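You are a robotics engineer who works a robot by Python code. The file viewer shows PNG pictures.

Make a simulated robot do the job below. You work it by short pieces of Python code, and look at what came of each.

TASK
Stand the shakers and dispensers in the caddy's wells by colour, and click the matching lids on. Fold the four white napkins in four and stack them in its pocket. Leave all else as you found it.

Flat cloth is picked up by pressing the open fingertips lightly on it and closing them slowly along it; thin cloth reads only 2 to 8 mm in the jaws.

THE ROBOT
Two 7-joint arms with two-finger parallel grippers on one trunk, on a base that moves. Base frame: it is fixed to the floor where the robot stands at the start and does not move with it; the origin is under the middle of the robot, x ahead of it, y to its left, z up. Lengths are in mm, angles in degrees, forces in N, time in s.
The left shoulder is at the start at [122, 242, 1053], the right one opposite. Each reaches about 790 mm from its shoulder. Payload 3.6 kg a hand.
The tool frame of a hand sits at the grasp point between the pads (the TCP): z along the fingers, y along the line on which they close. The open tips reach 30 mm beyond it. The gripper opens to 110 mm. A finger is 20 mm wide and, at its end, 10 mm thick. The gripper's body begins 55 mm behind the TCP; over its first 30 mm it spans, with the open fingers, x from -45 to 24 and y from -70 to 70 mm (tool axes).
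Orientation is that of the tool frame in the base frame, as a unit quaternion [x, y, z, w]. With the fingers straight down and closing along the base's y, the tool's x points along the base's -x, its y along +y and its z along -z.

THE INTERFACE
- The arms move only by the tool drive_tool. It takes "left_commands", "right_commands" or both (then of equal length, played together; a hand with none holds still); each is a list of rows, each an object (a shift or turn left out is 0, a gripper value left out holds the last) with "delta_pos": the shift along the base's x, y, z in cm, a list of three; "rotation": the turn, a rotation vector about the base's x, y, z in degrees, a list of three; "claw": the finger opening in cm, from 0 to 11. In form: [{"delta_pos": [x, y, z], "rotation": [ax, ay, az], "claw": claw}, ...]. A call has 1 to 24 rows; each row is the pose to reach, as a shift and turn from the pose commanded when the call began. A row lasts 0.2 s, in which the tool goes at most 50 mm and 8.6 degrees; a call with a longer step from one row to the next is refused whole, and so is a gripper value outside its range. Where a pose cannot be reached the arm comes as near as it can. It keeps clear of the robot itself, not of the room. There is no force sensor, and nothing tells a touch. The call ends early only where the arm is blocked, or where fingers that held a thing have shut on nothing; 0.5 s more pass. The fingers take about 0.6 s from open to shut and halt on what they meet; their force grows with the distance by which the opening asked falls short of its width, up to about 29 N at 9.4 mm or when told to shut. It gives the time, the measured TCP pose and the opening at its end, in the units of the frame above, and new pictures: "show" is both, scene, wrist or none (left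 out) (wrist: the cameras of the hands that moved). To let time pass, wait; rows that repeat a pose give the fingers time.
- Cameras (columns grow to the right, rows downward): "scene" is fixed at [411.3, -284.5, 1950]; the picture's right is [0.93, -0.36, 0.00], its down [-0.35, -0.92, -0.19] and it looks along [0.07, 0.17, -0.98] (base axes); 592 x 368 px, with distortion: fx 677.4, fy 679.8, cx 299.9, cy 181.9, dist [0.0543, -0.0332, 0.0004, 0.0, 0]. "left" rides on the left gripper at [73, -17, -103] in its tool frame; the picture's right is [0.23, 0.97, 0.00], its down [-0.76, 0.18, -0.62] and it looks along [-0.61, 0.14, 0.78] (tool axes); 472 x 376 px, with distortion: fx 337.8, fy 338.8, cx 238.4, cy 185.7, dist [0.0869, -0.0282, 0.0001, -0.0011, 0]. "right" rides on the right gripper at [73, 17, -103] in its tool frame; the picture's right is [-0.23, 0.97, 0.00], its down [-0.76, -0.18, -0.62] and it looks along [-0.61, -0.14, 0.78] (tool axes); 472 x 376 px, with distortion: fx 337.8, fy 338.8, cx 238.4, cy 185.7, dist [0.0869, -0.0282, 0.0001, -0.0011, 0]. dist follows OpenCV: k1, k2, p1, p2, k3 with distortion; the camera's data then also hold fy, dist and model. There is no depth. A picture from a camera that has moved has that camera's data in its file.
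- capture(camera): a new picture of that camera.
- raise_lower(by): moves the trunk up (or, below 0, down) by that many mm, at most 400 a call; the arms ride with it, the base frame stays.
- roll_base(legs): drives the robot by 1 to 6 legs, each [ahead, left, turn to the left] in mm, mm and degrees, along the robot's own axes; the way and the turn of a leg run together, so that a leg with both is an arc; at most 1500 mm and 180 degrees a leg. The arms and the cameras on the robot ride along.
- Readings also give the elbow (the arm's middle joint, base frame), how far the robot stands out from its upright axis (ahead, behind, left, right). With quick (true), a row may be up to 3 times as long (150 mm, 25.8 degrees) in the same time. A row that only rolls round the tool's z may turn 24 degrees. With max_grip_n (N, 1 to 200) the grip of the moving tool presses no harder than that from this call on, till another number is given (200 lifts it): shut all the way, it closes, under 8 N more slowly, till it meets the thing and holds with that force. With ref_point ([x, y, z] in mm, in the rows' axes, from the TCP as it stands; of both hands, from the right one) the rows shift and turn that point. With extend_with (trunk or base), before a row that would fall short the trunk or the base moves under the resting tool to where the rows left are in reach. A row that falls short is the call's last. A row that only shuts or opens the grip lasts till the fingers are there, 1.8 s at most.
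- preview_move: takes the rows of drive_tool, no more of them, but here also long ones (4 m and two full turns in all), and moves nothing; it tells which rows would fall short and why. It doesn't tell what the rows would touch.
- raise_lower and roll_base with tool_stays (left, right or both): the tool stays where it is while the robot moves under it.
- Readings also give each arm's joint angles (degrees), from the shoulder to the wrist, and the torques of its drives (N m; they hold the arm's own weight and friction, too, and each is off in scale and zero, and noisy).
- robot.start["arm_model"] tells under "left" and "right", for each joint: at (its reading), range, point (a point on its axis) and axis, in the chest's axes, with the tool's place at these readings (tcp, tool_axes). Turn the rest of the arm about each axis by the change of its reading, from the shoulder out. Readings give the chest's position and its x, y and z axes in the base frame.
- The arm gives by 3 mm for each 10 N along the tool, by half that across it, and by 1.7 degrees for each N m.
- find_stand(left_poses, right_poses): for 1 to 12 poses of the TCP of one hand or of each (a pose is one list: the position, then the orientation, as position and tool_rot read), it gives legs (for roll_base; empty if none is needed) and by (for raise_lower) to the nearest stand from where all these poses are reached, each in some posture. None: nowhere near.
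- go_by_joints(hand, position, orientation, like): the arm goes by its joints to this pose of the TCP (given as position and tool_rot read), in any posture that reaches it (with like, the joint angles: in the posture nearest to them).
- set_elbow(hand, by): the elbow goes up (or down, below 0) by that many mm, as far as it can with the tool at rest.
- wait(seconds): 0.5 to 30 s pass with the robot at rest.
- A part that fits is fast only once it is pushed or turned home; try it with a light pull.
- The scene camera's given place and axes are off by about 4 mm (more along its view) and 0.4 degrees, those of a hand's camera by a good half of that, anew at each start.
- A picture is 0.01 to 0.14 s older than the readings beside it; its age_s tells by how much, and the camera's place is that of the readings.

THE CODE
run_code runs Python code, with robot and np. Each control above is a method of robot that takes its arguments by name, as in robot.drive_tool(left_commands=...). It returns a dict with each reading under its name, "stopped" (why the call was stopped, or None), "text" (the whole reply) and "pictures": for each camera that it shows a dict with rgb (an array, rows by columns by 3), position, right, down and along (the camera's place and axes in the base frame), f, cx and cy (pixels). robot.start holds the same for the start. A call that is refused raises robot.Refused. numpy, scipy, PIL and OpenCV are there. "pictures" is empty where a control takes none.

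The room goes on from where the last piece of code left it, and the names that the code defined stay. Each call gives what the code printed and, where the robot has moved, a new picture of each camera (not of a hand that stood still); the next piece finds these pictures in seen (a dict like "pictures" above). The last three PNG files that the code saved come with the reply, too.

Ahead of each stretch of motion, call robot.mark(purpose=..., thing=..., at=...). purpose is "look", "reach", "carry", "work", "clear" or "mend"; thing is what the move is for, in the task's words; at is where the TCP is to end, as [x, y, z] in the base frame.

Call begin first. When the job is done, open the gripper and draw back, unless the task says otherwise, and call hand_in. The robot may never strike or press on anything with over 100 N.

Request:
begin()

```text
The code runs in /workdir/runs/start0.
time_s: 0.0
left_position: [397.3, 123.1, 1009.2]
left_tool_rot: [-0.003, 1.0, 0.001, 0.001]
left_width: 110.0
left_joint angles: [135.9, 37.5, -91.4, 124.2, 154.2, -110.5, 122.7]
left_joint torques: [12.55, -0.31, 5.04, -2.66, 0.03, 0.04, 0.03]
left_elbow: [352.9, 409.0, 1182.8]
right_position: [357.4, -198.1, 888.8]
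right_tool_rot: [0.002, 1.0, 0.003, -0.003]
right_width: 110.0
right_joint angles: [114.0, 56.4, -91.2, 144.2, 131.5, -108.6, 122.7]
right_joint torques: [9.89, -0.95, 5.99, -0.38, 0.07, -0.14, 0.07]
right_elbow: [317.0, -486.0, 1077.9]
trunk travel left (down, up): [-172.0, 591.0]
robot x, y, heading: [2.6, -1.6, 0.2]
stands out: [450.0, 280.0, 470.0, 550.0]
chest position: [103.3, -0.1, 1058.5]
chest axes: [[0.9583, 0.0, -0.2857], [0.0, 1.0, 0.0], [0.2857, 0.0, 0.9583]]
at 0 s; pictures: scene, right, left
```

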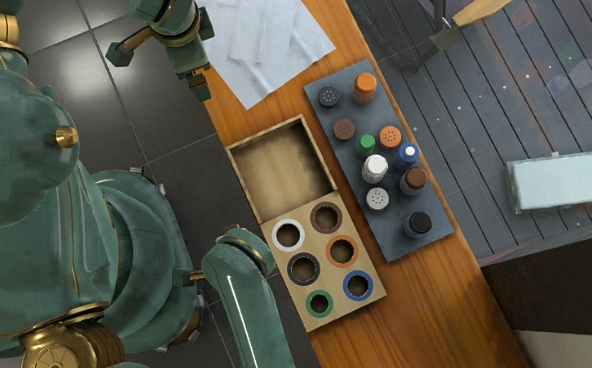

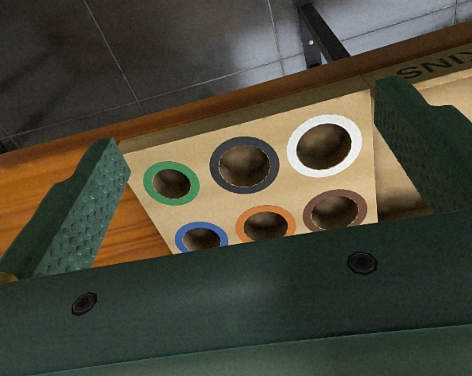

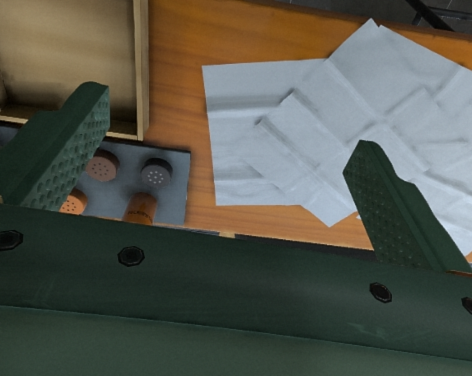

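```python
import cv2, os, json
from PIL import Image
print(robot.start.keys())
P=robot.start['pictures']
for k,v in P.items():
    print(k,{a:(b if a!='rgb' else b.shape) for a,b in v.items()})
    Image.fromarray(v['rgb']).resize((v['rgb'].shape[1]*3,v['rgb'].shape[0]*3),Image.LANCZOS).save(f'{k}0.png')
print(robot.start['arm_model'])
print(os.listdir('.'))
print([m for m in dir(robot) if not m.startswith('_')])
```

```text
dict_keys(['stopped', 'text', 'time_s', 'left_position', 'left_tool_rot', 'left_width', 'left_joint angles', 'left_joint torques', 'left_elbow', 'right_position', 'right_tool_rot', 'right_width', 'right_joint angles', 'right_joint torques', 'right_elbow', 'trunk travel left (down, up)', 'robot x, y, heading', 'stands out', 'chest position', 'chest axes', 'pictures', 'arm_model'])
scene {'position': array([ 411.3, -284.5, 1950. ]), 'right': array([ 0.9327, -0.3606,  0.    ]), 'down': array([-0.3544, -0.9166, -0.1852]), 'along': array([ 0.0668,  0.1728, -0.9827]), 'f': 677.4, 'cx': 299.9, 'cy': 181.9, 'fy': 679.8, 'dist': array([ 0.0543, -0.0332,  0.0004,  0.    ,  0.    ]), 'model': 'radial', 'age_s': 0.115, 'rgb': (368, 592, 3)}
right {'position': array([ 285. , -181.1,  993.5]), 'right': array([0.231, 0.973, 0.004]), 'down': array([ 0.7625, -0.1836,  0.6204]), 'along': array([ 0.6043, -0.1403, -0.7843]), 'f': 337.8, 'cx': 238.4, 'cy': 185.7, 'fy': 338.8, 'dist': array([ 0.0869, -0.0282,  0.0001, -0.0011,  0.    ]), 'model': 'radial', 'age_s': 0.022, 'rgb': (376, 472, 3)}
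left {'position': array([ 323.9,  104.6, 1111.8]), 'right': array([-0.2329,  0.9725,  0.0011]), 'down': array([0.7579, 0.1808, 0.6268]), 'along': array([ 0.6094,  0.1468, -0.7792]), 'f': 337.8, 'cx': 238.4, 'cy': 185.7, 'fy': 338.8, 'dist': array([ 0.0869, -0.0282,  0.0001, -0.0011,  0.    ]), 'model': 'radial', 'age_s': 0.037, 'rgb': (376, 472, 3)}
{'left': {'at': [135.95, 37.51, -91.39, 124.21, 154.19, -110.5, 122.69], 'range': [[-66.0, 170.0], [-23.0, 147.0], [-147.0, 147.0], [2.0, 144.0], [-164.0, 164.0], [-164.0, 164.0], [-172.0, 172.0]], 'point': [[19.3, 173.7, 0.1], [19.3, 241.8, 0.1], [70.9, 298.8, 53.5], [204.1, 408.6, 190.4], [229.6, 318.3, 213.5], [240.3, 122.8, 218.9], [256.1, 122.9, 166.2]], 'axis': [[0.0, -1.0, 0.0], [-0.7191, 0.0, 0.6949], [-0.5512, -0.6089, -0.5704], [0.7086, 0.0192, -0.7053], [-0.0543, 0.9981, -0.0275], [-0.8448, 0.4625, 0.2691], [-0.288, -0.0018, 0.9576]], 'slides': [False, False, False, False, False, False, False], 'tcp': [295.0, 123.2, 37.0], 'tool_axes': [[-0.9576, -0.0059, -0.288], [-0.0061, 1.0, 0.0], [0.288, 0.0018, -0.9576]]}, 'right': {'at': [113.96, 56.42, -91.18, 144.16, 131.52, -108.57, 122.72], 'range': [[-66.0, 170.0], [-23.0, 147.0], [-147.0, 147.0], [2.0, 144.0], [-164.0, 164.0], [-164.0, 164.0], [-172.0, 172.0]], 'point': [[19.3, -173.6, 0.1], [19.3, -241.7, 0.1], [66.6, -319.6, 21.2], [199.4, -485.5, 79.7], [229.9, -394.5, 91.5], [237.9, -198.9, 92.5], [253.4, -198.6, 39.7]], 'axis': [[0.0, -1.0, 0.0], [0.4067, 0.0, -0.9136], [0.5053, -0.8331, 0.225], [-0.3909, 0.0115, 0.9204], [0.0408, 0.9992, 0.0049], [0.841, 0.4676, -0.2723], [0.2815, 0.0045, -0.9595]], 'slides': [False, False, False, False, False, False, False], 'tcp': [291.4, -198.0, -89.8], 'tool_axes': [[-0.9596, 0.0039, -0.2815], [0.0024, 1.0, 0.0054], [0.2815,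 0.0045, -0.9595]]}}
['now.json', '.link', 'left0.png', '.new', '.mark', '.shown', 'right0.png', 'scene0.png', 'printed.txt', 'pics']
['Refused', 'start']
at 0 s; pictures: scene0.png, right0.png, left0.png
```

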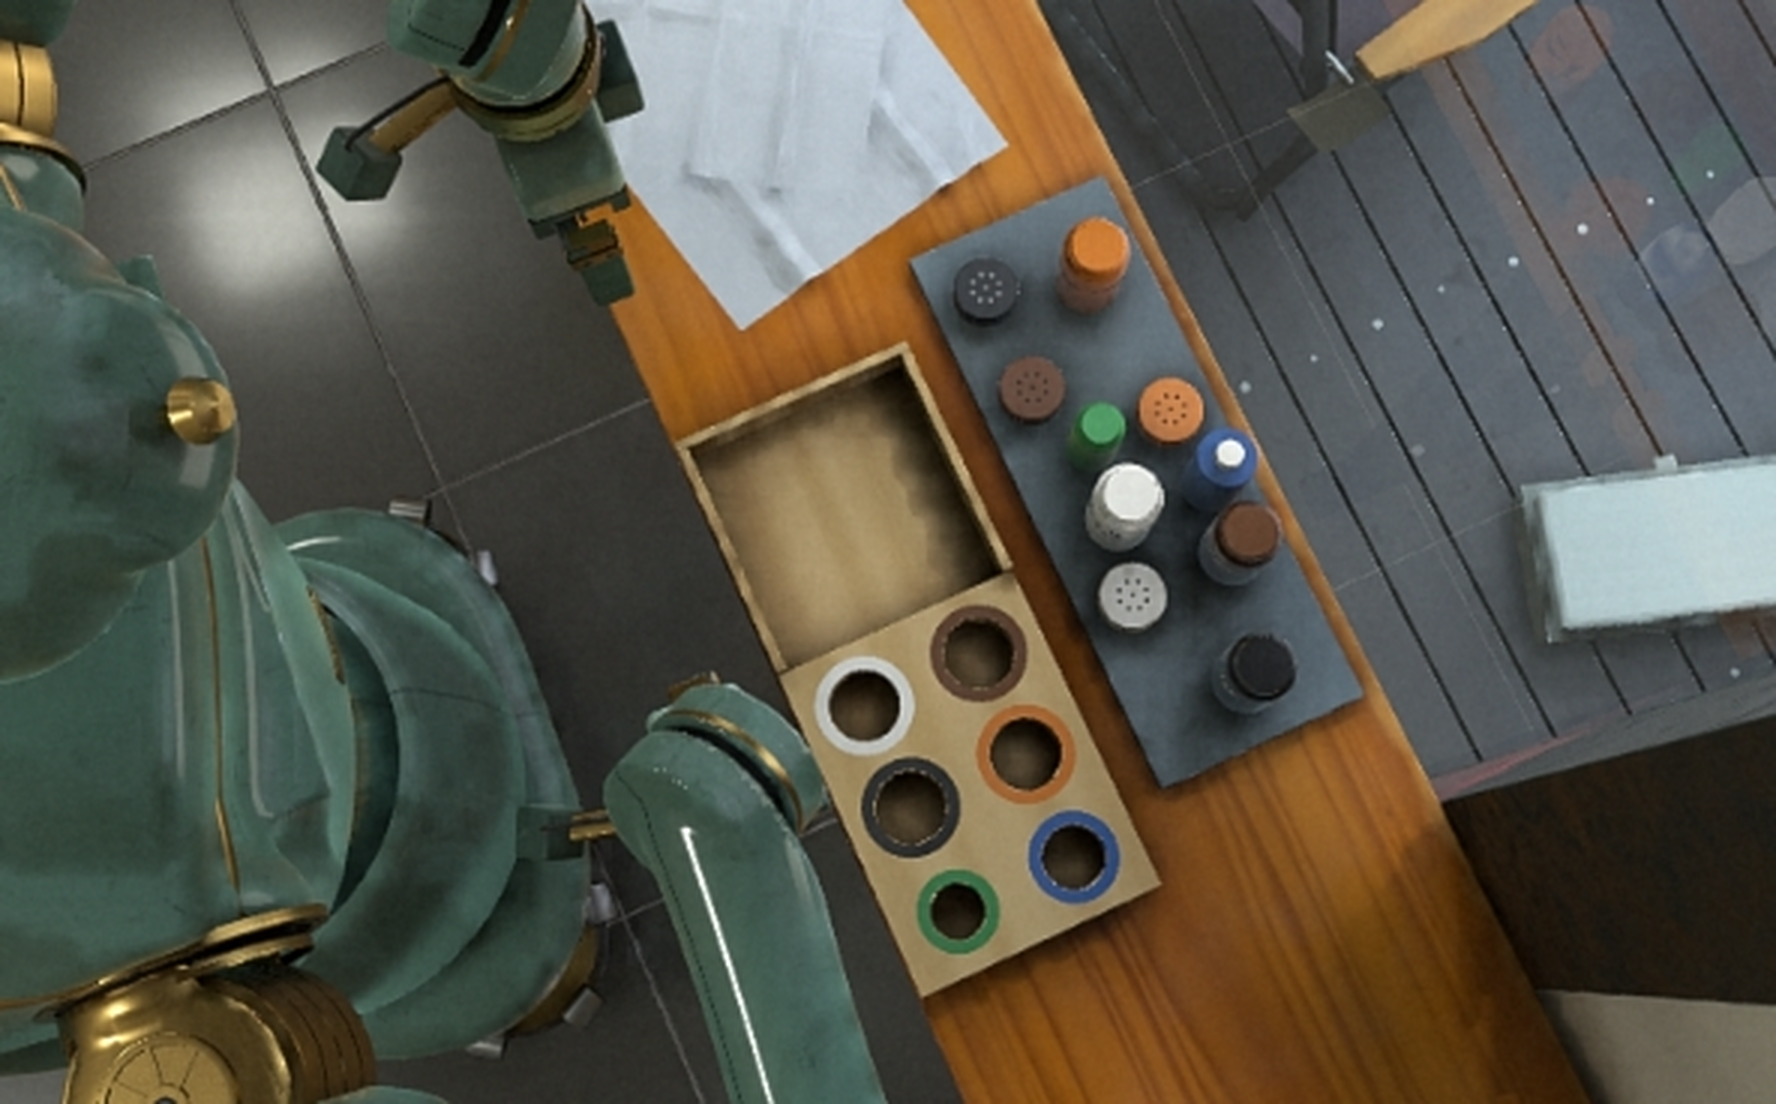

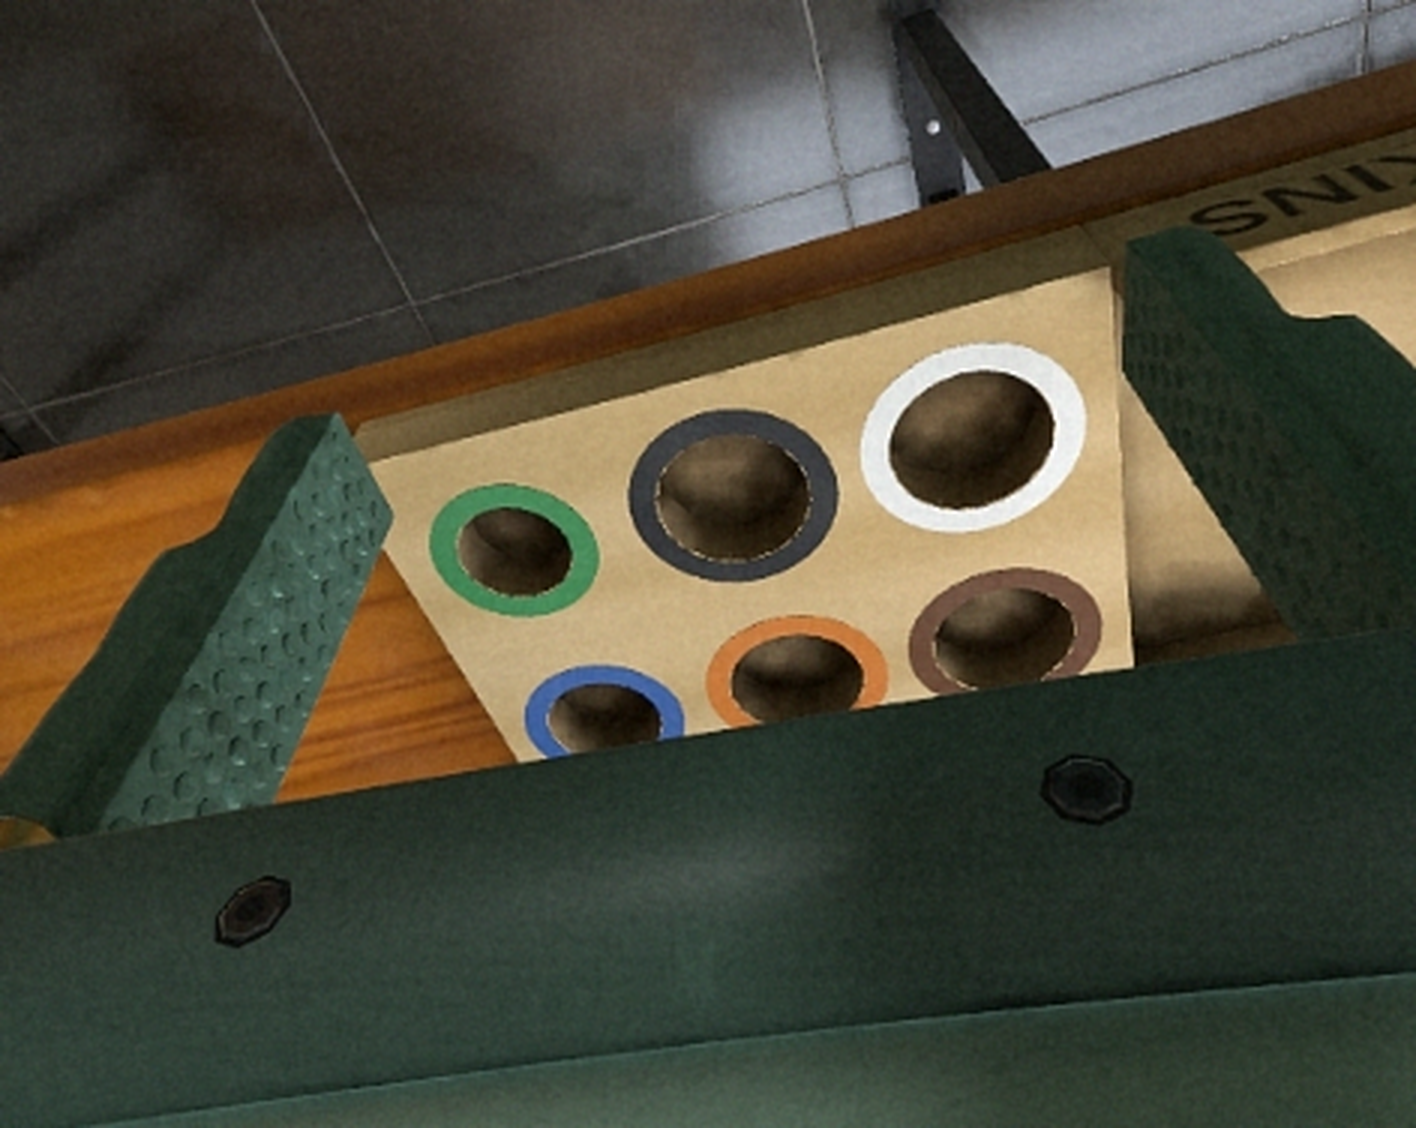

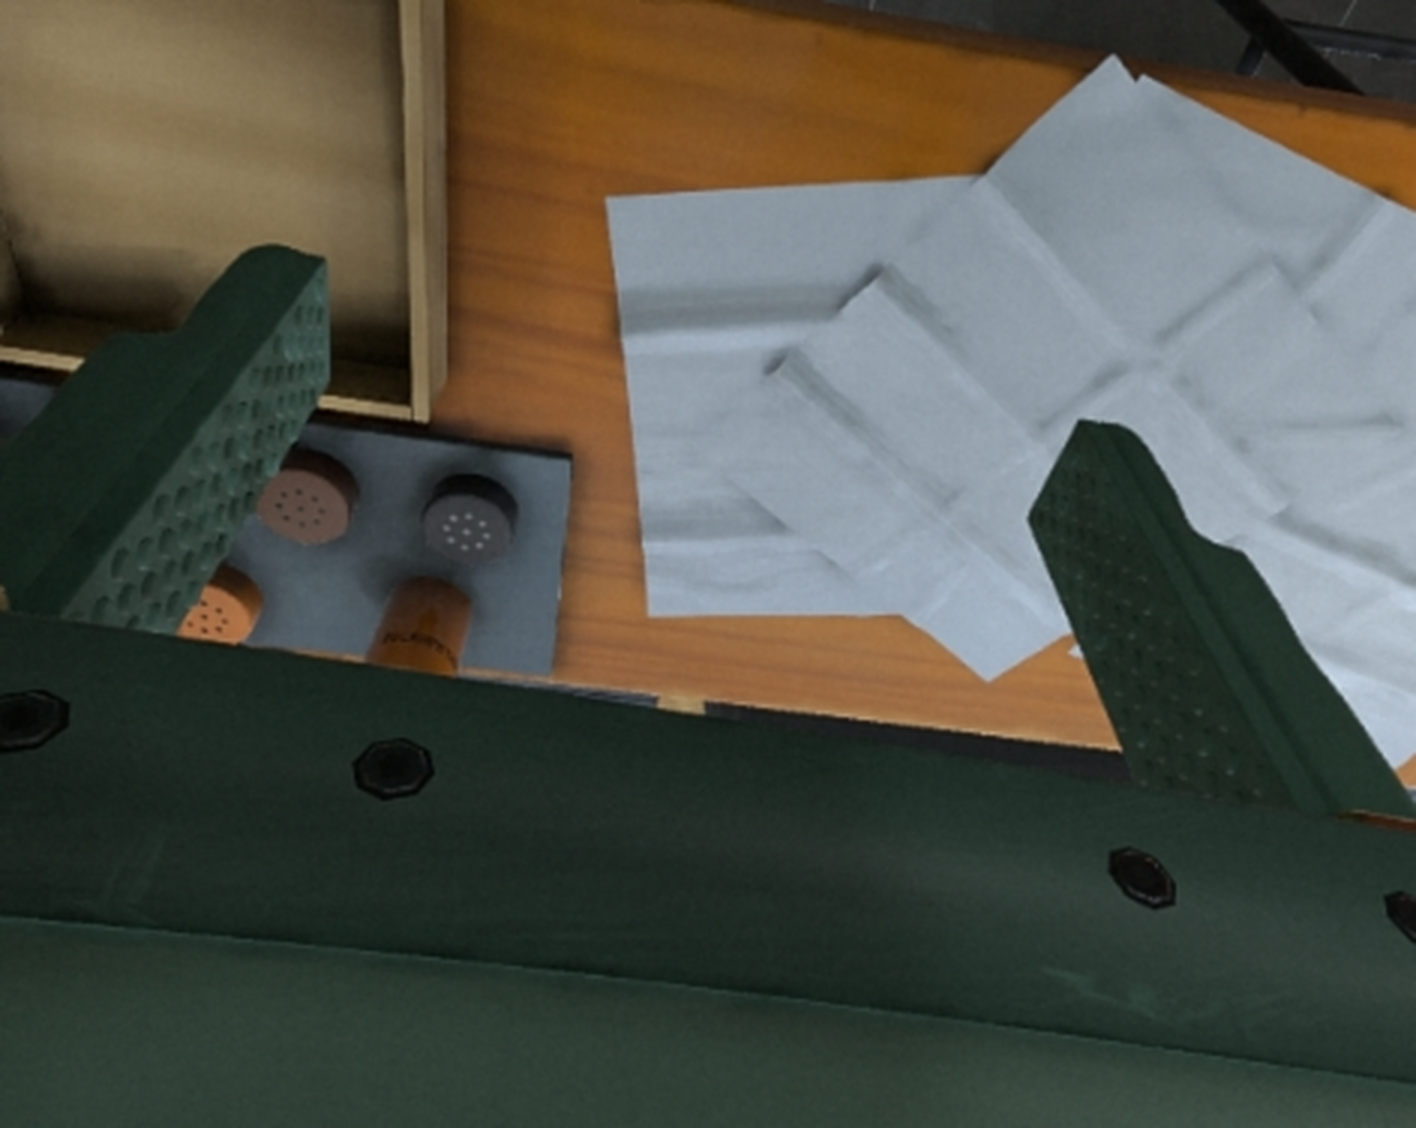

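```python
from scipy.spatial.transform import Rotation as Rot
def K(p): return np.array([[p['f'],0,p['cx']],[0,p.get('fy',p['f']),p['cy']],[0,0,1.]])
def Rm(p): return np.array([p['right'],p['down'],p['along']],float)
def ray(p,u,v):
    x=cv2.undistortPoints(np.array([[[u,v]]],float),K(p),np.array(p['dist'],float))[0,0]
    d=Rm(p).T@np.array([x[0],x[1],1.]); return np.array(p['position'],float),d/np.linalg.norm(d)
def onz(p,u,v,z):
    o,d=ray(p,u,v); return o+d*(z-o[2])/d[2]
def proj(p,X):
    X=np.atleast_2d(np.array(X,float)); c=(X-p['position'])@Rm(p).T
    uv,_=cv2.projectPoints(c,np.zeros(3),np.zeros(3),K(p),np.array(p['dist'],float)); return uv[:,0,:]
def tri(*obs):
    A=np.zeros((3,3));b=np.zeros(3);rs=[]
    for p,u,v in obs:
        o,d=ray(p,u,v);M=np.eye(3)-np.outer(d,d);A+=M;b+=M@o;rs.append((o,M))
    X=np.linalg.solve(A,b); return X.round(1),[round(float(np.linalg.norm(M@(X-o))),1) for o,M in rs]
def s3(u,v,k=3): return ((u+.5)/k-.5,(v+.5)/k-.5)
S0,R0,L0=P['scene'],P['right'],P['left']
for n,a,b in [('white',(864,706),(972,438)),('black',(911,807),(733,497)),('green',(958,911),(514,550)),('orange',(1025,754),(797,678)),('brown',(978,652),(1005,634)),('blue',(1074,857),(605,720)),('corner',(779,676),(1109,268)),('corner2',(923,996),(371,464))]:
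    print(n,tri((S0,*s3(*a)),(R0,*s3(*b))))
for n,a,b in [('napcorner',(742,329),(607,198)),('napc2',(1007,146),(649,616)),('traycorner',(910,260),(572,458)),('blacklid',(985,287),(466,531)),('brownlid',(1032,387),(304,506)),('caddy far',(906,342),(428,420)),('orlid',(1171,409),(212,617))]:
    print(n,tri((S0,*s3(*a)),(L0,*s3(*b))))
```

```text
white (array([ 437.5, -152.1,  765.4]), [4.4, 4.4])
black (array([ 443.5, -216.9,  760.1]), [3.8, 3.8])
green (array([ 448. , -282.8,  757.9]), [3.1, 3.1])
orange (array([ 516.2, -212.3,  761.8]), [3.8, 3.8])
brown (array([ 511.5, -147. ,  763.4]), [3.8, 3.8])
blue (array([ 521.4, -277.9,  760.3]), [3.4, 3.4])
corner (array([ 396.6, -119.4,  772. ]), [3.7, 3.7])
corner2 (array([ 414.6, -318.1,  746.6]), [6.3, 6.3])
napcorner (array([454.9,  93.4, 745.3]), [5.5, 5.5])
napc2 (array([648.4, 145.1, 746.9]), [5.3, 5.3])
traycorner (array([565.7,  96.7, 748.7]), [5.0, 5.0])
blacklid (array([599.9,  58.7, 767.1]), [5.2, 5.2])
brownlid (array([605.2,  -8.1, 762.2]), [6.1, 6.1])
caddy far (array([542.6,  41.6, 775.4]), [5.7, 5.7])
orlid (array([679.1, -49.7, 760.6]), [7.3, 7.3])
at 0 s; pictures: none, as the robot has not moved
```

```python
def cap(cam,n=4):
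    ps=[robot.capture(camera=cam)['pictures'][cam] for _ in range(n)]
    p=dict(ps[-1]); p['rgb']=np.mean([q['rgb'].astype(float) for q in ps],0).round().astype(np.uint8); return p
def crop(p,box,k,name,gamma=1.0,grid=True,pts=None):
    x0,y0,x1,y1=box
    im=p['rgb'][y0:y1,x0:x1]
    im=cv2.resize(im,None,fx=k,fy=k,interpolation=cv2.INTER_CUBIC)
    if gamma!=1: im=(255*(im/255.)**gamma).astype(np.uint8)
    im=np.ascontiguousarray(im)
    if grid:
        st=10 if k>=6 else 20
        for x in range((x0//st+1)*st,x1,st):
            X=int((x-x0+.5)*k); cv2.line(im,(X,0),(X,8),(255,255,0),1); cv2.putText(im,str(x),(X-12,20),0,.38,(255,255,0),1)
        for y in range((y0//st+1)*st,y1,st):
            Y=int((y-y0+.5)*k); cv2.line(im,(0,Y),(8,Y),(255,255,0),1); cv2.putText(im,str(y),(10,Y+4),0,.38,(255,255,0),1)
    if pts is not None:
        for u,v in pts: cv2.circle(im,(int(round((u-x0+.5)*k-.5)),int(round((v-y0+.5)*k-.5))),1,(255,0,0),-1)
    Image.fromarray(im).save(name); return im
S0=cap('scene',8);R0=cap('right',6);L0=cap('left',6)
crop(S0,(295,50,465,270),6,'a.png',.8)
crop(S0,(215,105,400,340),5,'b.png',.8)
print(robot.capture(camera='scene')['text'])
```

```text
taken
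at 0 s; pictures: a.png, b.png
```

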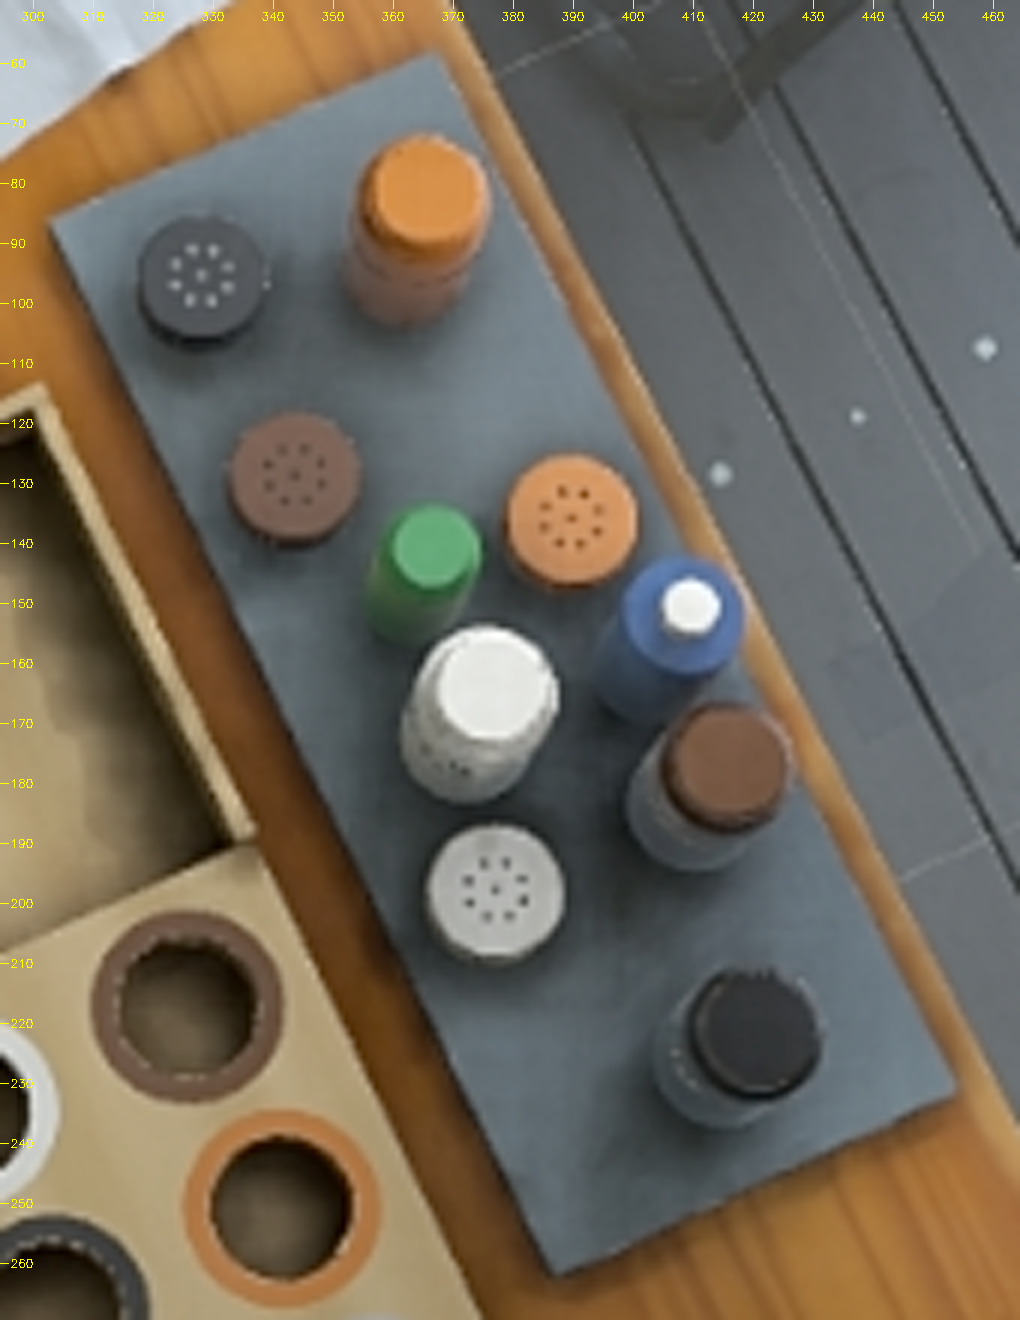

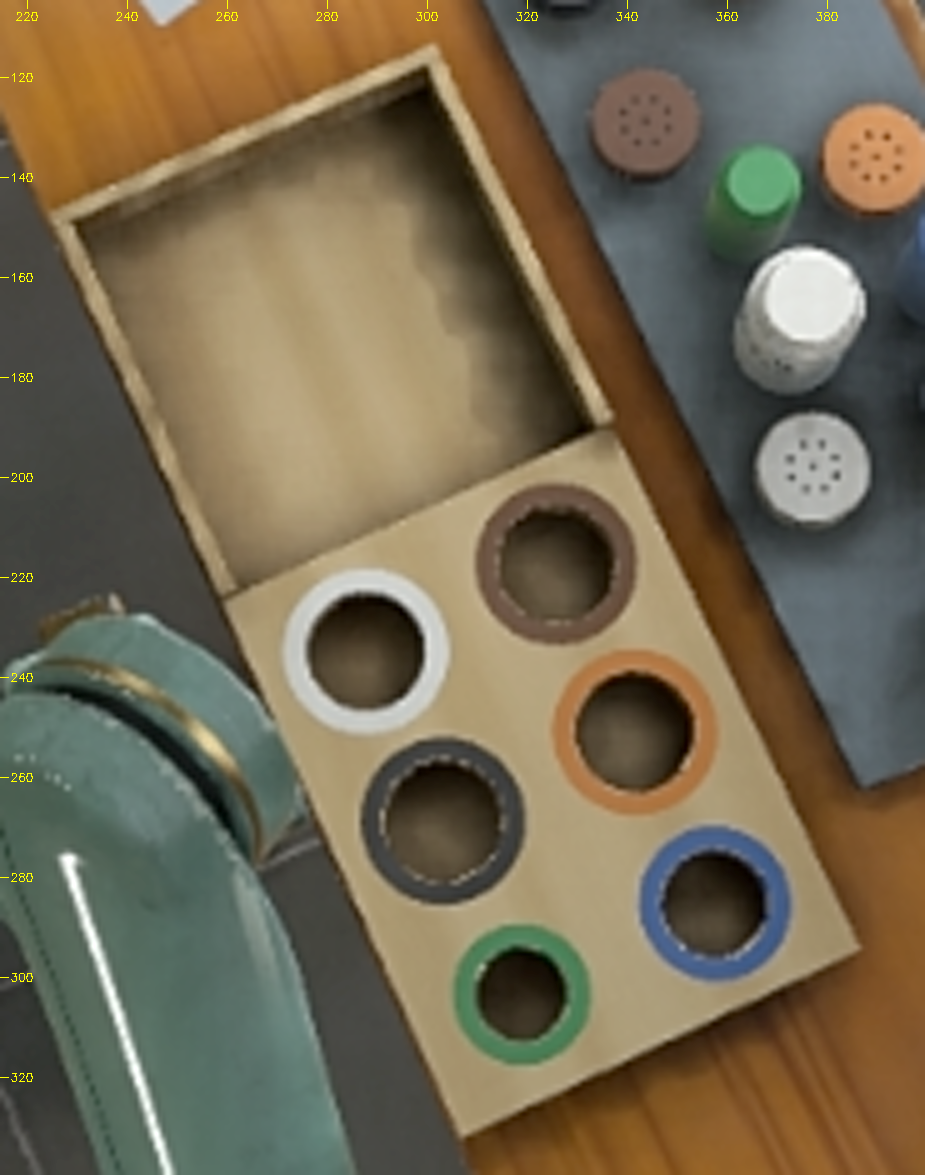

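```python
from scipy.optimize import least_squares
from scipy.ndimage import map_coordinates, gaussian_filter1d
def samp(img,uv):
    return np.stack([map_coordinates(img[...,c].astype(float),[uv[...,1],uv[...,0]],order=3,mode='nearest') for c in range(3)],-1)
def circ(c,r,n=72,a0=0,a1=360):
    a=np.radians(np.linspace(a0,a1,n,endpoint=(a1-a0<360))); return np.array(c)+r*np.stack([np.cos(a),np.sin(a),0*a],1)
def edges(p,c,r,w=3,n=72,a0=0,a1=360):
    a=np.radians(np.linspace(a0,a1,n,endpoint=(a1-a0<360))); t=np.linspace(-w,w,61)
    X=np.array(c,float)+(r+t)[None,:,None]*np.stack([np.cos(a),np.sin(a),0*a],1)[:,None,:]
    uv=proj(p,X.reshape(-1,3)).reshape(n,61,2)
    I=samp(p['rgb'],uv); g=np.linalg.norm(gaussian_filter1d(I,2,axis=1,order=1),axis=2)
    out=[];st=[]
    for i in range(n):
        j=g[i].argmax()
        if j<3 or j>57: continue
        d=.5*(g[i,j-1]-g[i,j+1])/(g[i,j-1]-2*g[i,j]+g[i,j+1])
        q=uv[i,j]+d*(uv[i,j+1]-uv[i,j-1])/2
        if 1<q[0]<p['rgb'].shape[1]-2 and 1<q[1]<p['rgb'].shape[0]-2: out.append(q)
    return np.array(out)
def onzs(p,uv,z):
    x=cv2.undistortPoints(np.array(uv,float).reshape(-1,1,2),K(p),np.array(p['dist'],float))[:,0]
    d=np.c_[x,np.ones(len(x))]@Rm(p); o=np.array(p['position'],float); return o+d*((z-o[2])/d[:,2])[:,None]
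def fitc(p,c,r,w=3,it=3,fixr=False,**k):
    c=np.array(c,float)
    for i in range(it):
        e=edges(p,c,r,w,**k); X=onzs(p,e,c[2])
        s=least_squares(lambda q:np.hypot(X[:,0]-q[0],X[:,1]-q[1])-(r if fixr else q[2]),[c[0],c[1],r],loss='cauchy',f_scale=.4)
        c[:2]=s.x[:2]; r=r if fixr else s.x[2]; w=max(w*.7,1.5)
    ok=np.abs(s.fun)<.9
    return c,r,e[ok],float(np.median(np.abs(s.fun)))
np.set_printoptions(precision=1,suppress=True,linewidth=160)
wpx={'white':((864,706),(972,438),29),'black':((911,807),(733,497),29),'green':((958,911),(514,550),24),'orange':((1025,754),(797,678),29),'brown':((978,652),(1005,634),29),'blue':((1074,857),(605,720),27)}
ES={};ER={};WS={};WR={}
for n,(a,b,r) in wpx.items():
    c,r1,e,m=fitc(S0,onz(S0,*s3(*a),765),r); ES[n]=e; WS[n]=(c,r1)
    kw={} if n in('white','black','green') else dict(a0=70,a1=290)
    c2,r2,e2,m2=fitc(R0,onz(R0,*s3(*b),765),r,w=4,**kw); ER[n]=e2; WR[n]=(c2,r2)
    ci,ri,_,_=fitc(S0,c,r1-8,w=2.5)
    print(n,c,round(r1,2),round(m,2),len(e),'|',c2,round(r2,2),round(m2,2),len(e2),'inner',round(ri,2))
crop(R0,(110,70,400,270),5,'a.png',pts=np.vstack(list(ER.values())))
```

```text
white [ 438. -156.  765.] 28.89 0.09 72 | [ 439.5 -148.   765. ] 28.9 0.09 72 inner 20.87
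black [ 442.  -220.6  765. ] 28.7 0.1 72 | [ 442.7 -212.9  765. ] 28.83 0.09 72 inner 20.14
green [ 446.  -285.3  765. ] 23.74 0.12 72 | [ 445.9 -277.4  765. ] 23.87 0.09 72 inner 15.58
orange [ 515.6 -216.2  765. ] 28.75 0.11 72 | [ 516.  -208.9  765. ] 28.89 0.11 72 inner 20.75
brown [ 511.6 -151.6  765. ] 28.69 0.11 72 | [ 512.9 -144.2  765. ] 28.86 0.1 72 inner 20.47
blue [ 519.5 -280.8  765. ] 26.23 0.11 72 | [ 519.1 -273.5  765. ] 26.18 0.08 72 inner 17.86
at 0 s; pictures: a.png
```

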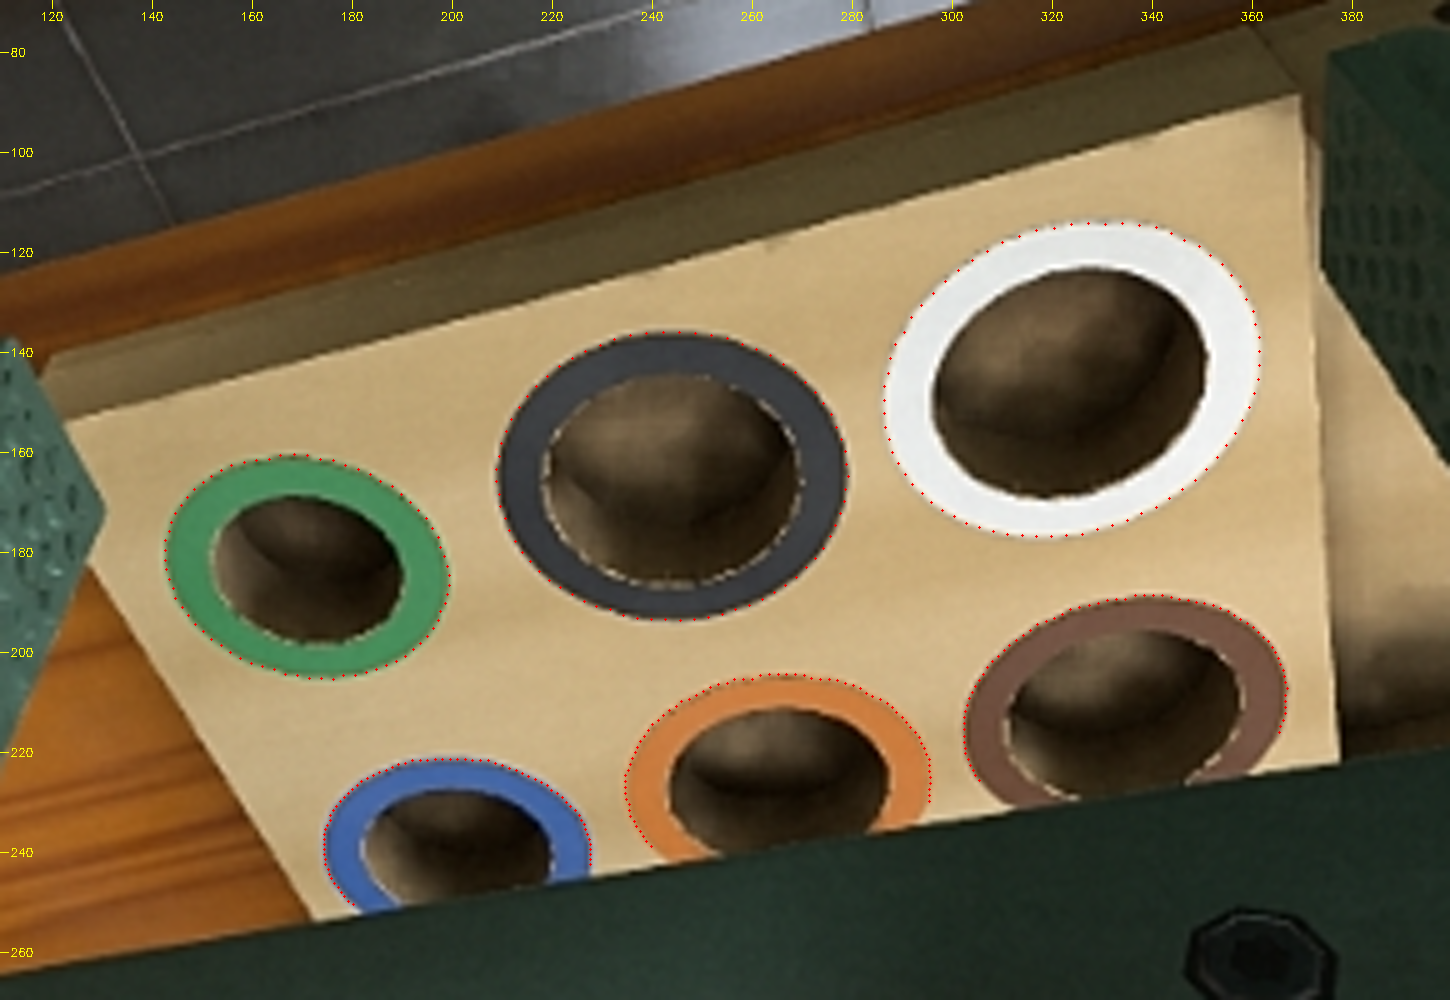

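```python
st=robot.start
def pose(r,h): return np.array(r[h+'_position'],float),Rot.from_quat(r[h+'_tool_rot'])
def t2b(r,h,X):
    p,R=pose(r,h); return p+R.apply(X)
tips=[[10,55,30],[-10,55,30],[10,-55,30],[-10,-55,30],[10,55,0],[-10,55,0],[10,-55,0],[-10,-55,0],[10,55,-20],[-10,55,-20],[10,-55,-20],[-10,-55,-20]]
ur=proj(R0,t2b(st,'right',tips));ul=proj(L0,t2b(st,'left',tips));print(ur,ul)
crop(R0,(0,50,472,300),3,'a.png',.6,pts=ur);crop(L0,(0,50,472,300),3,'b.png',.6,pts=ul)
```

```text
[[365.8  78.7]
 [365.3 122.6]
 [113.2 133.6]
 [132.3 169. ]
 [392.  113.4]
 [389.  161.9]
 [ 90.3 173.8]
 [114.4 211.5]
 [416.7 145.7]
 [410.8 197.4]
 [ 69.3 210. ]
 [ 98.4 248.9]] [[365.3 136.4]
 [346.  171.8]
 [111.4  81.2]
 [111.8 125.2]
 [388.7 177.3]
 [364.3 214.9]
 [ 85.  116.6]
 [ 87.9 165.2]
 [410.1 214.1]
 [380.6 252.9]
 [ 60.  149.6]
 [ 65.8 201.4]]
at 0 s; pictures: a.png, b.png
```

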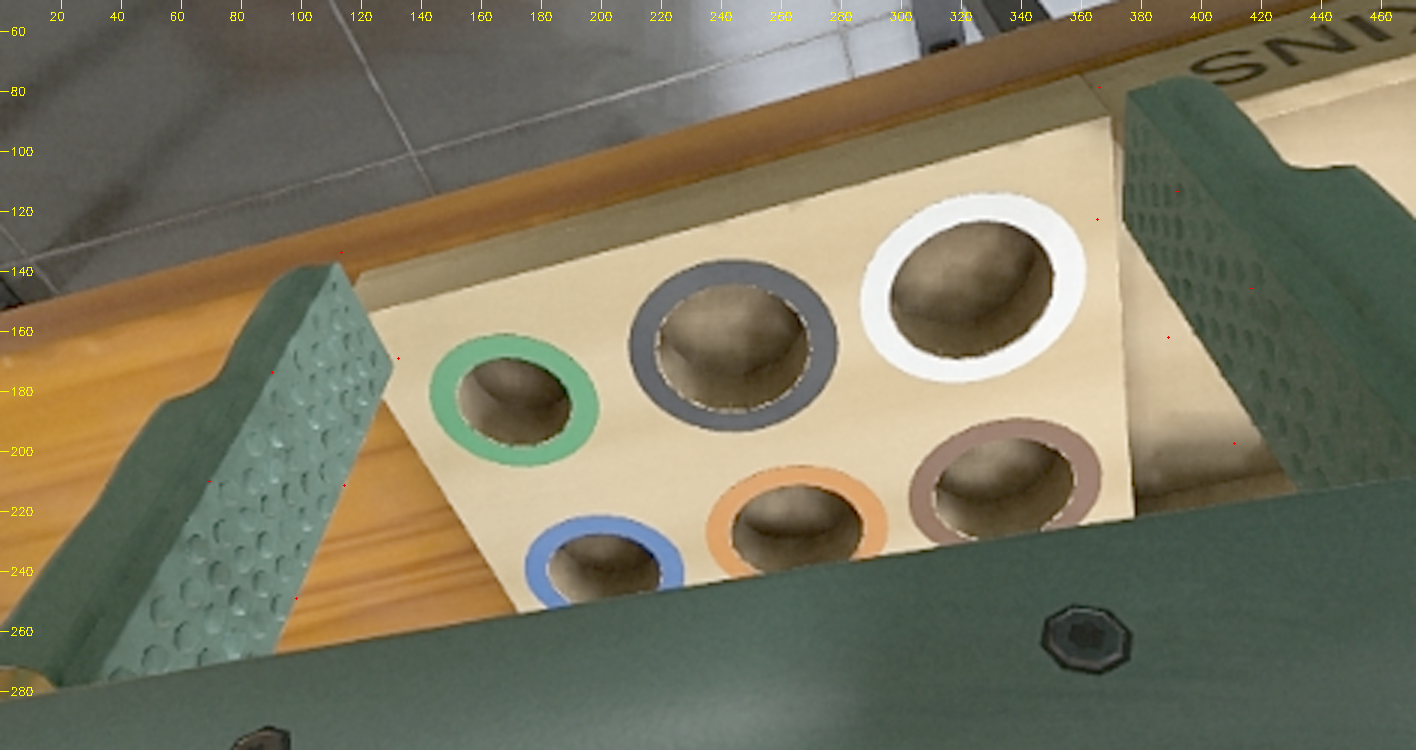

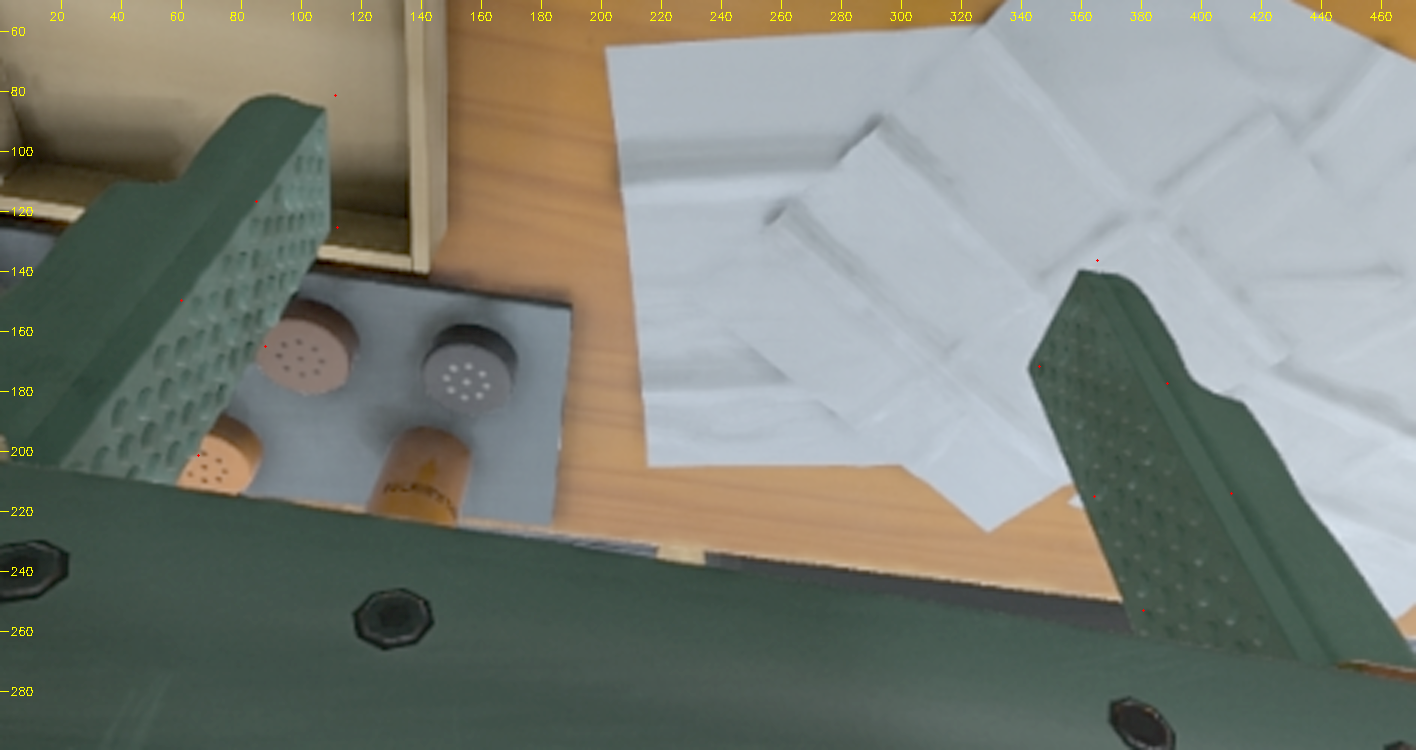

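```python
def tile(ims,name,cols=2):
    h=max(i.shape[0] for i in ims);w=max(i.shape[1] for i in ims)
    rows=(len(ims)+cols-1)//cols; out=np.zeros((rows*h,cols*w,3),np.uint8)
    for k,i in enumerate(ims): out[(k//cols)*h:(k//cols)*h+i.shape[0],(k%cols)*w:(k%cols)*w+i.shape[1]]=i
    Image.fromarray(out).save(name)
tile([crop(R0,(90,125,150,185),10,'/tmp/t.png',.6),crop(R0,(350,70,410,130),10,'/tmp/t.png',.6),crop(L0,(80,75,140,135),10,'/tmp/t.png',.6),crop(L0,(330,125,390,185),10,'/tmp/t.png',.6)],'a.png')
```

```text
at 0 s; pictures: t.png, a.png
```

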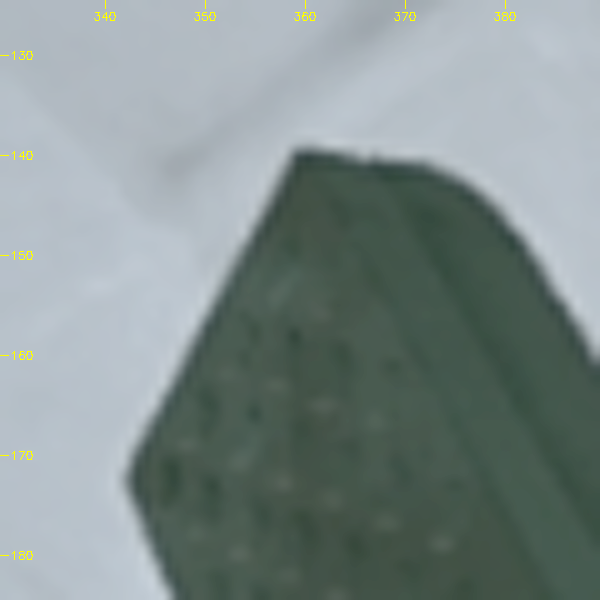

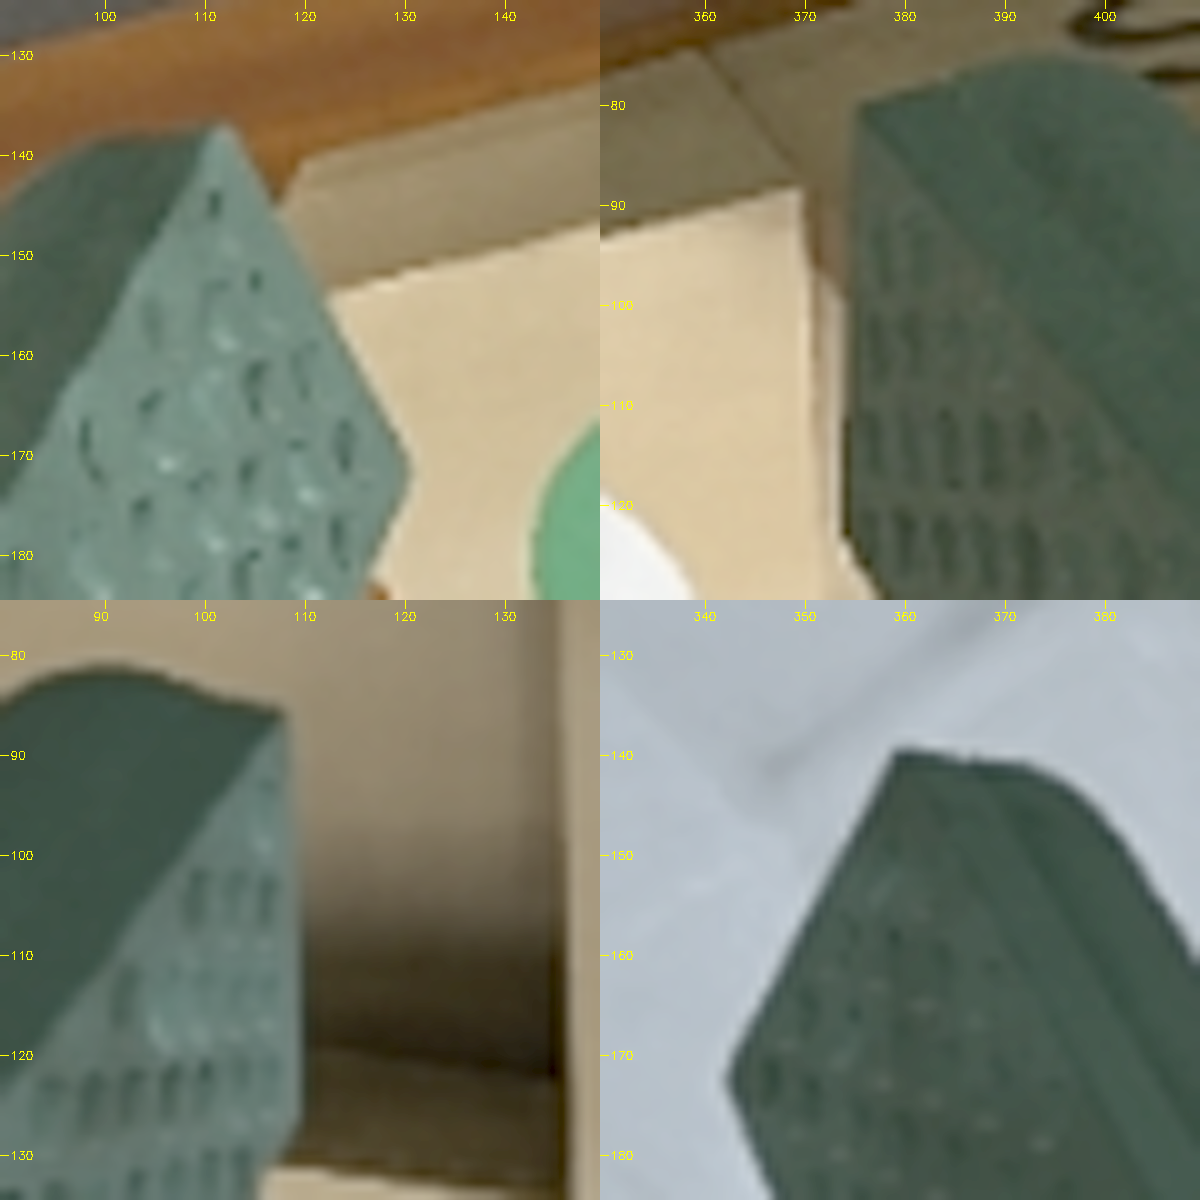

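```python
def intool(p,r,h):
    t,R=pose(r,h); return R.inv().apply(p['position']-t), Rm(p)@R.as_matrix()
NOM={'right':intool(R0,st,'right'),'left':intool(L0,st,'left')}; print(NOM)
def adj(p,d):
    q=dict(p); M=Rm(p); q['position']=np.array(p['position'],float)+M.T@np.array(d[:3]); M2=Rot.from_rotvec(np.radians(d[3:6])).as_matrix().T@M
    q['right'],q['down'],q['along']=M2; return q
TIP={'right':np.array([[375.3,79.8],[373.6,123.3],[112.2,136.7],[130.8,171.7]]),'left':np.array([[359.2,139.2],[341.9,172.2],[108.3,85.6],[109.8,127]])}
def res(x):
    out=[]
    for i,(h,p) in enumerate((('right',R0),('left',L0))):
        d=x[6*i:6*i+6]; w=x[12]
        T=t2b(st,h,[[w,55,30],[-w,55,30],[w,-55,30],[-w,-55,30]])
        out+=list(((proj(adj(p,d),T)-TIP[h])/.4).ravel())+list(d/np.array([2,2,4,.25,.25,.25]))
    return np.array(out)
s=least_squares(res,np.r_[np.zeros(12),10]); np.set_printoptions(precision=2);print(s.x,s.fun)
D={'right':s.x[:6],'left':s.x[6:12],'scene':np.zeros(6)}
Ra=adj(R0,D['right'])
for z in (758,760,762,765):
    W={n:fitc(Ra,onz(Ra,*s3(*b),z),r,w=4,**({} if n in('white','black','green') else dict(a0=70,a1=290)))[:2] for n,(a,b,r) in wpx.items()}
    W2={n:fitc(S0,onz(S0,*s3(*a),z),r)[:2] for n,(a,b,r) in wpx.items()}
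    print(z,np.linalg.norm(W['white'][0]-W['green'][0]),np.linalg.norm(W2['white'][0]-W2['green'][0]),np.linalg.norm(W['black'][0]-W['orange'][0]),np.linalg.norm(W2['black'][0]-W2['orange'][0]),W['black'][0],W2['black'][0])
```

```text
{'right': (array([  73.1,   17.3, -104.2]), array([[-0.2,  1. ,  0. ],
       [-0.8, -0.2, -0.6],
       [-0.6, -0.1,  0.8]])), 'left': (array([  73.3,  -17.9, -102.8]), array([[ 0.2,  1. ,  0. ],
       [-0.8,  0.2, -0.6],
       [-0.6,  0.1,  0.8]]))}
[-1.39 -1.63  5.76  0.08  0.    0.01  1.68 -0.65 -1.84  0.01 -0.    0.15  9.52] [-0.57  0.01  0.53  0.14 -0.42  0.15  0.49 -0.4  -0.7  -0.81  1.44  0.3   0.02  0.05  0.43 -0.19 -0.39  0.2   0.93  0.31 -1.   -0.37  0.84 -0.33 -0.46  0.03
 -0.02  0.59]
758 130.2227226075597 130.36125047578489 73.78675959113876 74.18586700430636 [ 445.16 -214.85  758.  ] [ 442.18 -220.25  758.  ]
760 129.09012127586755 130.1425608045888 73.14540973959073 74.0613790421624 [ 443.79 -214.57  760.  ] [ 442.13 -220.36  760.  ]
762 127.95751984618035 129.92387097776165 72.50405639451935 73.93689104922439 [ 442.41 -214.29  762.  ] [ 442.07 -220.46  762.  ]
765 126.25861957089973 129.5958358273054 71.54202086417796 73.75015898561466 [ 440.35 -213.88  765.  ] [ 442.   -220.62  765.  ]
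at 0 s; pictures: none, as the robot has not moved
```

```python
La=adj(L0,D['left'])
tile([crop(L0,(55,125,205,230),6,'/tmp/t.png',.7),crop(S0,(295,50,445,155),6,'/tmp/t.png',.7)],'a.png',1)
# common points left/scene
LP={'blacklid':((328.0,95.3),(154.9,176.7)),'brownlid':((343.6,128.6),(100.1,168.3)),'orlid':((389.7,135.8),(70.3,205.4)),'nap1':((247,109.6),(201.8,65.2)),'nap2':((335.4,48.2),(215.8,204.9)),'caddy':((301.6,113.2),(142.4,140.2)),'tray':((302.7,86.2),(190.2,152.4))}
def shifted(p,t):
    q=dict(p);q['position']=np.array(p['position'])+t;return q
names=list(wpx)
def res(x):
    ds=x[:6]; tl=x[6:9]; z=x[9]; S=adj(S0,ds); Lq=shifted(La,tl); Rq=adj(Ra,np.r_[0,0,0,x[10:13]])
    out=list(ds/np.array([4,4,7,.4,.4,.4]))+list(tl/4)+list(x[10:13]/.3)
    for i,n in enumerate(names):
        c=x[13+3*i:16+3*i]
        for p,e,sg in((S,ES[n],1.5),(Rq,ER[n],1.)):
            X=onzs(p,e,z); out+=list((np.hypot(X[:,0]-c[0],X[:,1]-c[1])-c[2])/sg)
    for n,(a,b) in LP.items():
        o1,d1=ray(S,*a);o2,d2=ray(Lq,*b);nn=np.cross(d1,d2);out.append((o1-o2)@nn/np.linalg.norm(nn)/.7)
    return np.array(out)
x0=np.r_[np.zeros(9),757,0,0,0,np.concatenate([[WS[n][0][0]+3,WS[n][0][1]+5,WS[n][1]] for n in names])]
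s=least_squares(res,x0);print(s.x[:13],s.fun[-7:]);D['scene']=s.x[:6];ZC=s.x[9]
WELL={n:s.x[13+3*i:16+3*i] for i,n in enumerate(names)};print(WELL)
Sa=adj(S0,D['scene']);Lq=shifted(La,s.x[6:9])
for n,(a,b) in LP.items(): print(n,tri((Sa,*a),(Lq,*b)))
top=onz(Ra,369.5,88.3,ZC);print('corner',top,[ (z,onz(Ra,359.5,74,z)) for z in (725,730,735)])
```

```text
[ -1.15  -1.98  -0.16   0.24   0.09  -0.29  -4.95  -1.69  -0.01 758.41  -0.19   0.18  -0.67] [-0.98 -0.58  2.87  0.04  0.24 -0.23 -1.17]
{'white': array([ 441.95, -149.25,   29.04]), 'black': array([ 446.08, -214.37,   28.98]), 'green': array([ 450.3 , -279.4 ,   24.03]), 'orange': array([ 519.96, -209.54,   29.07]), 'brown': array([ 515.7 , -144.48,   28.94]), 'blue': array([ 524.17, -274.54,   26.46])}
blacklid (array([600.2,  61.9, 763.9]), [0.3, 0.3])
brownlid (array([604.2,  -5.9, 761.7]), [0.2, 0.2])
orlid (array([678.3, -46.8, 760.1]), [1.0, 1.0])
nap1 (array([453.6,  96.7, 740.7]), [0.0, 0.0])
nap2 (array([650.6, 149.9, 741. ]), [0.1, 0.1])
caddy (array([542. ,  44.9, 773.9]), [0.1, 0.1])
tray (array([565.5, 100.5, 745. ]), [0.4, 0.4])
corner [ 400.87 -115.08  758.41] [(725, array([ 403.8, -112.8,  725. ])), (730, array([ 401.58, -114.13,  730.  ])), (735, array([ 399.35, -115.47,  735.  ]))]
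at 0 s; pictures: t.png, a.png
```

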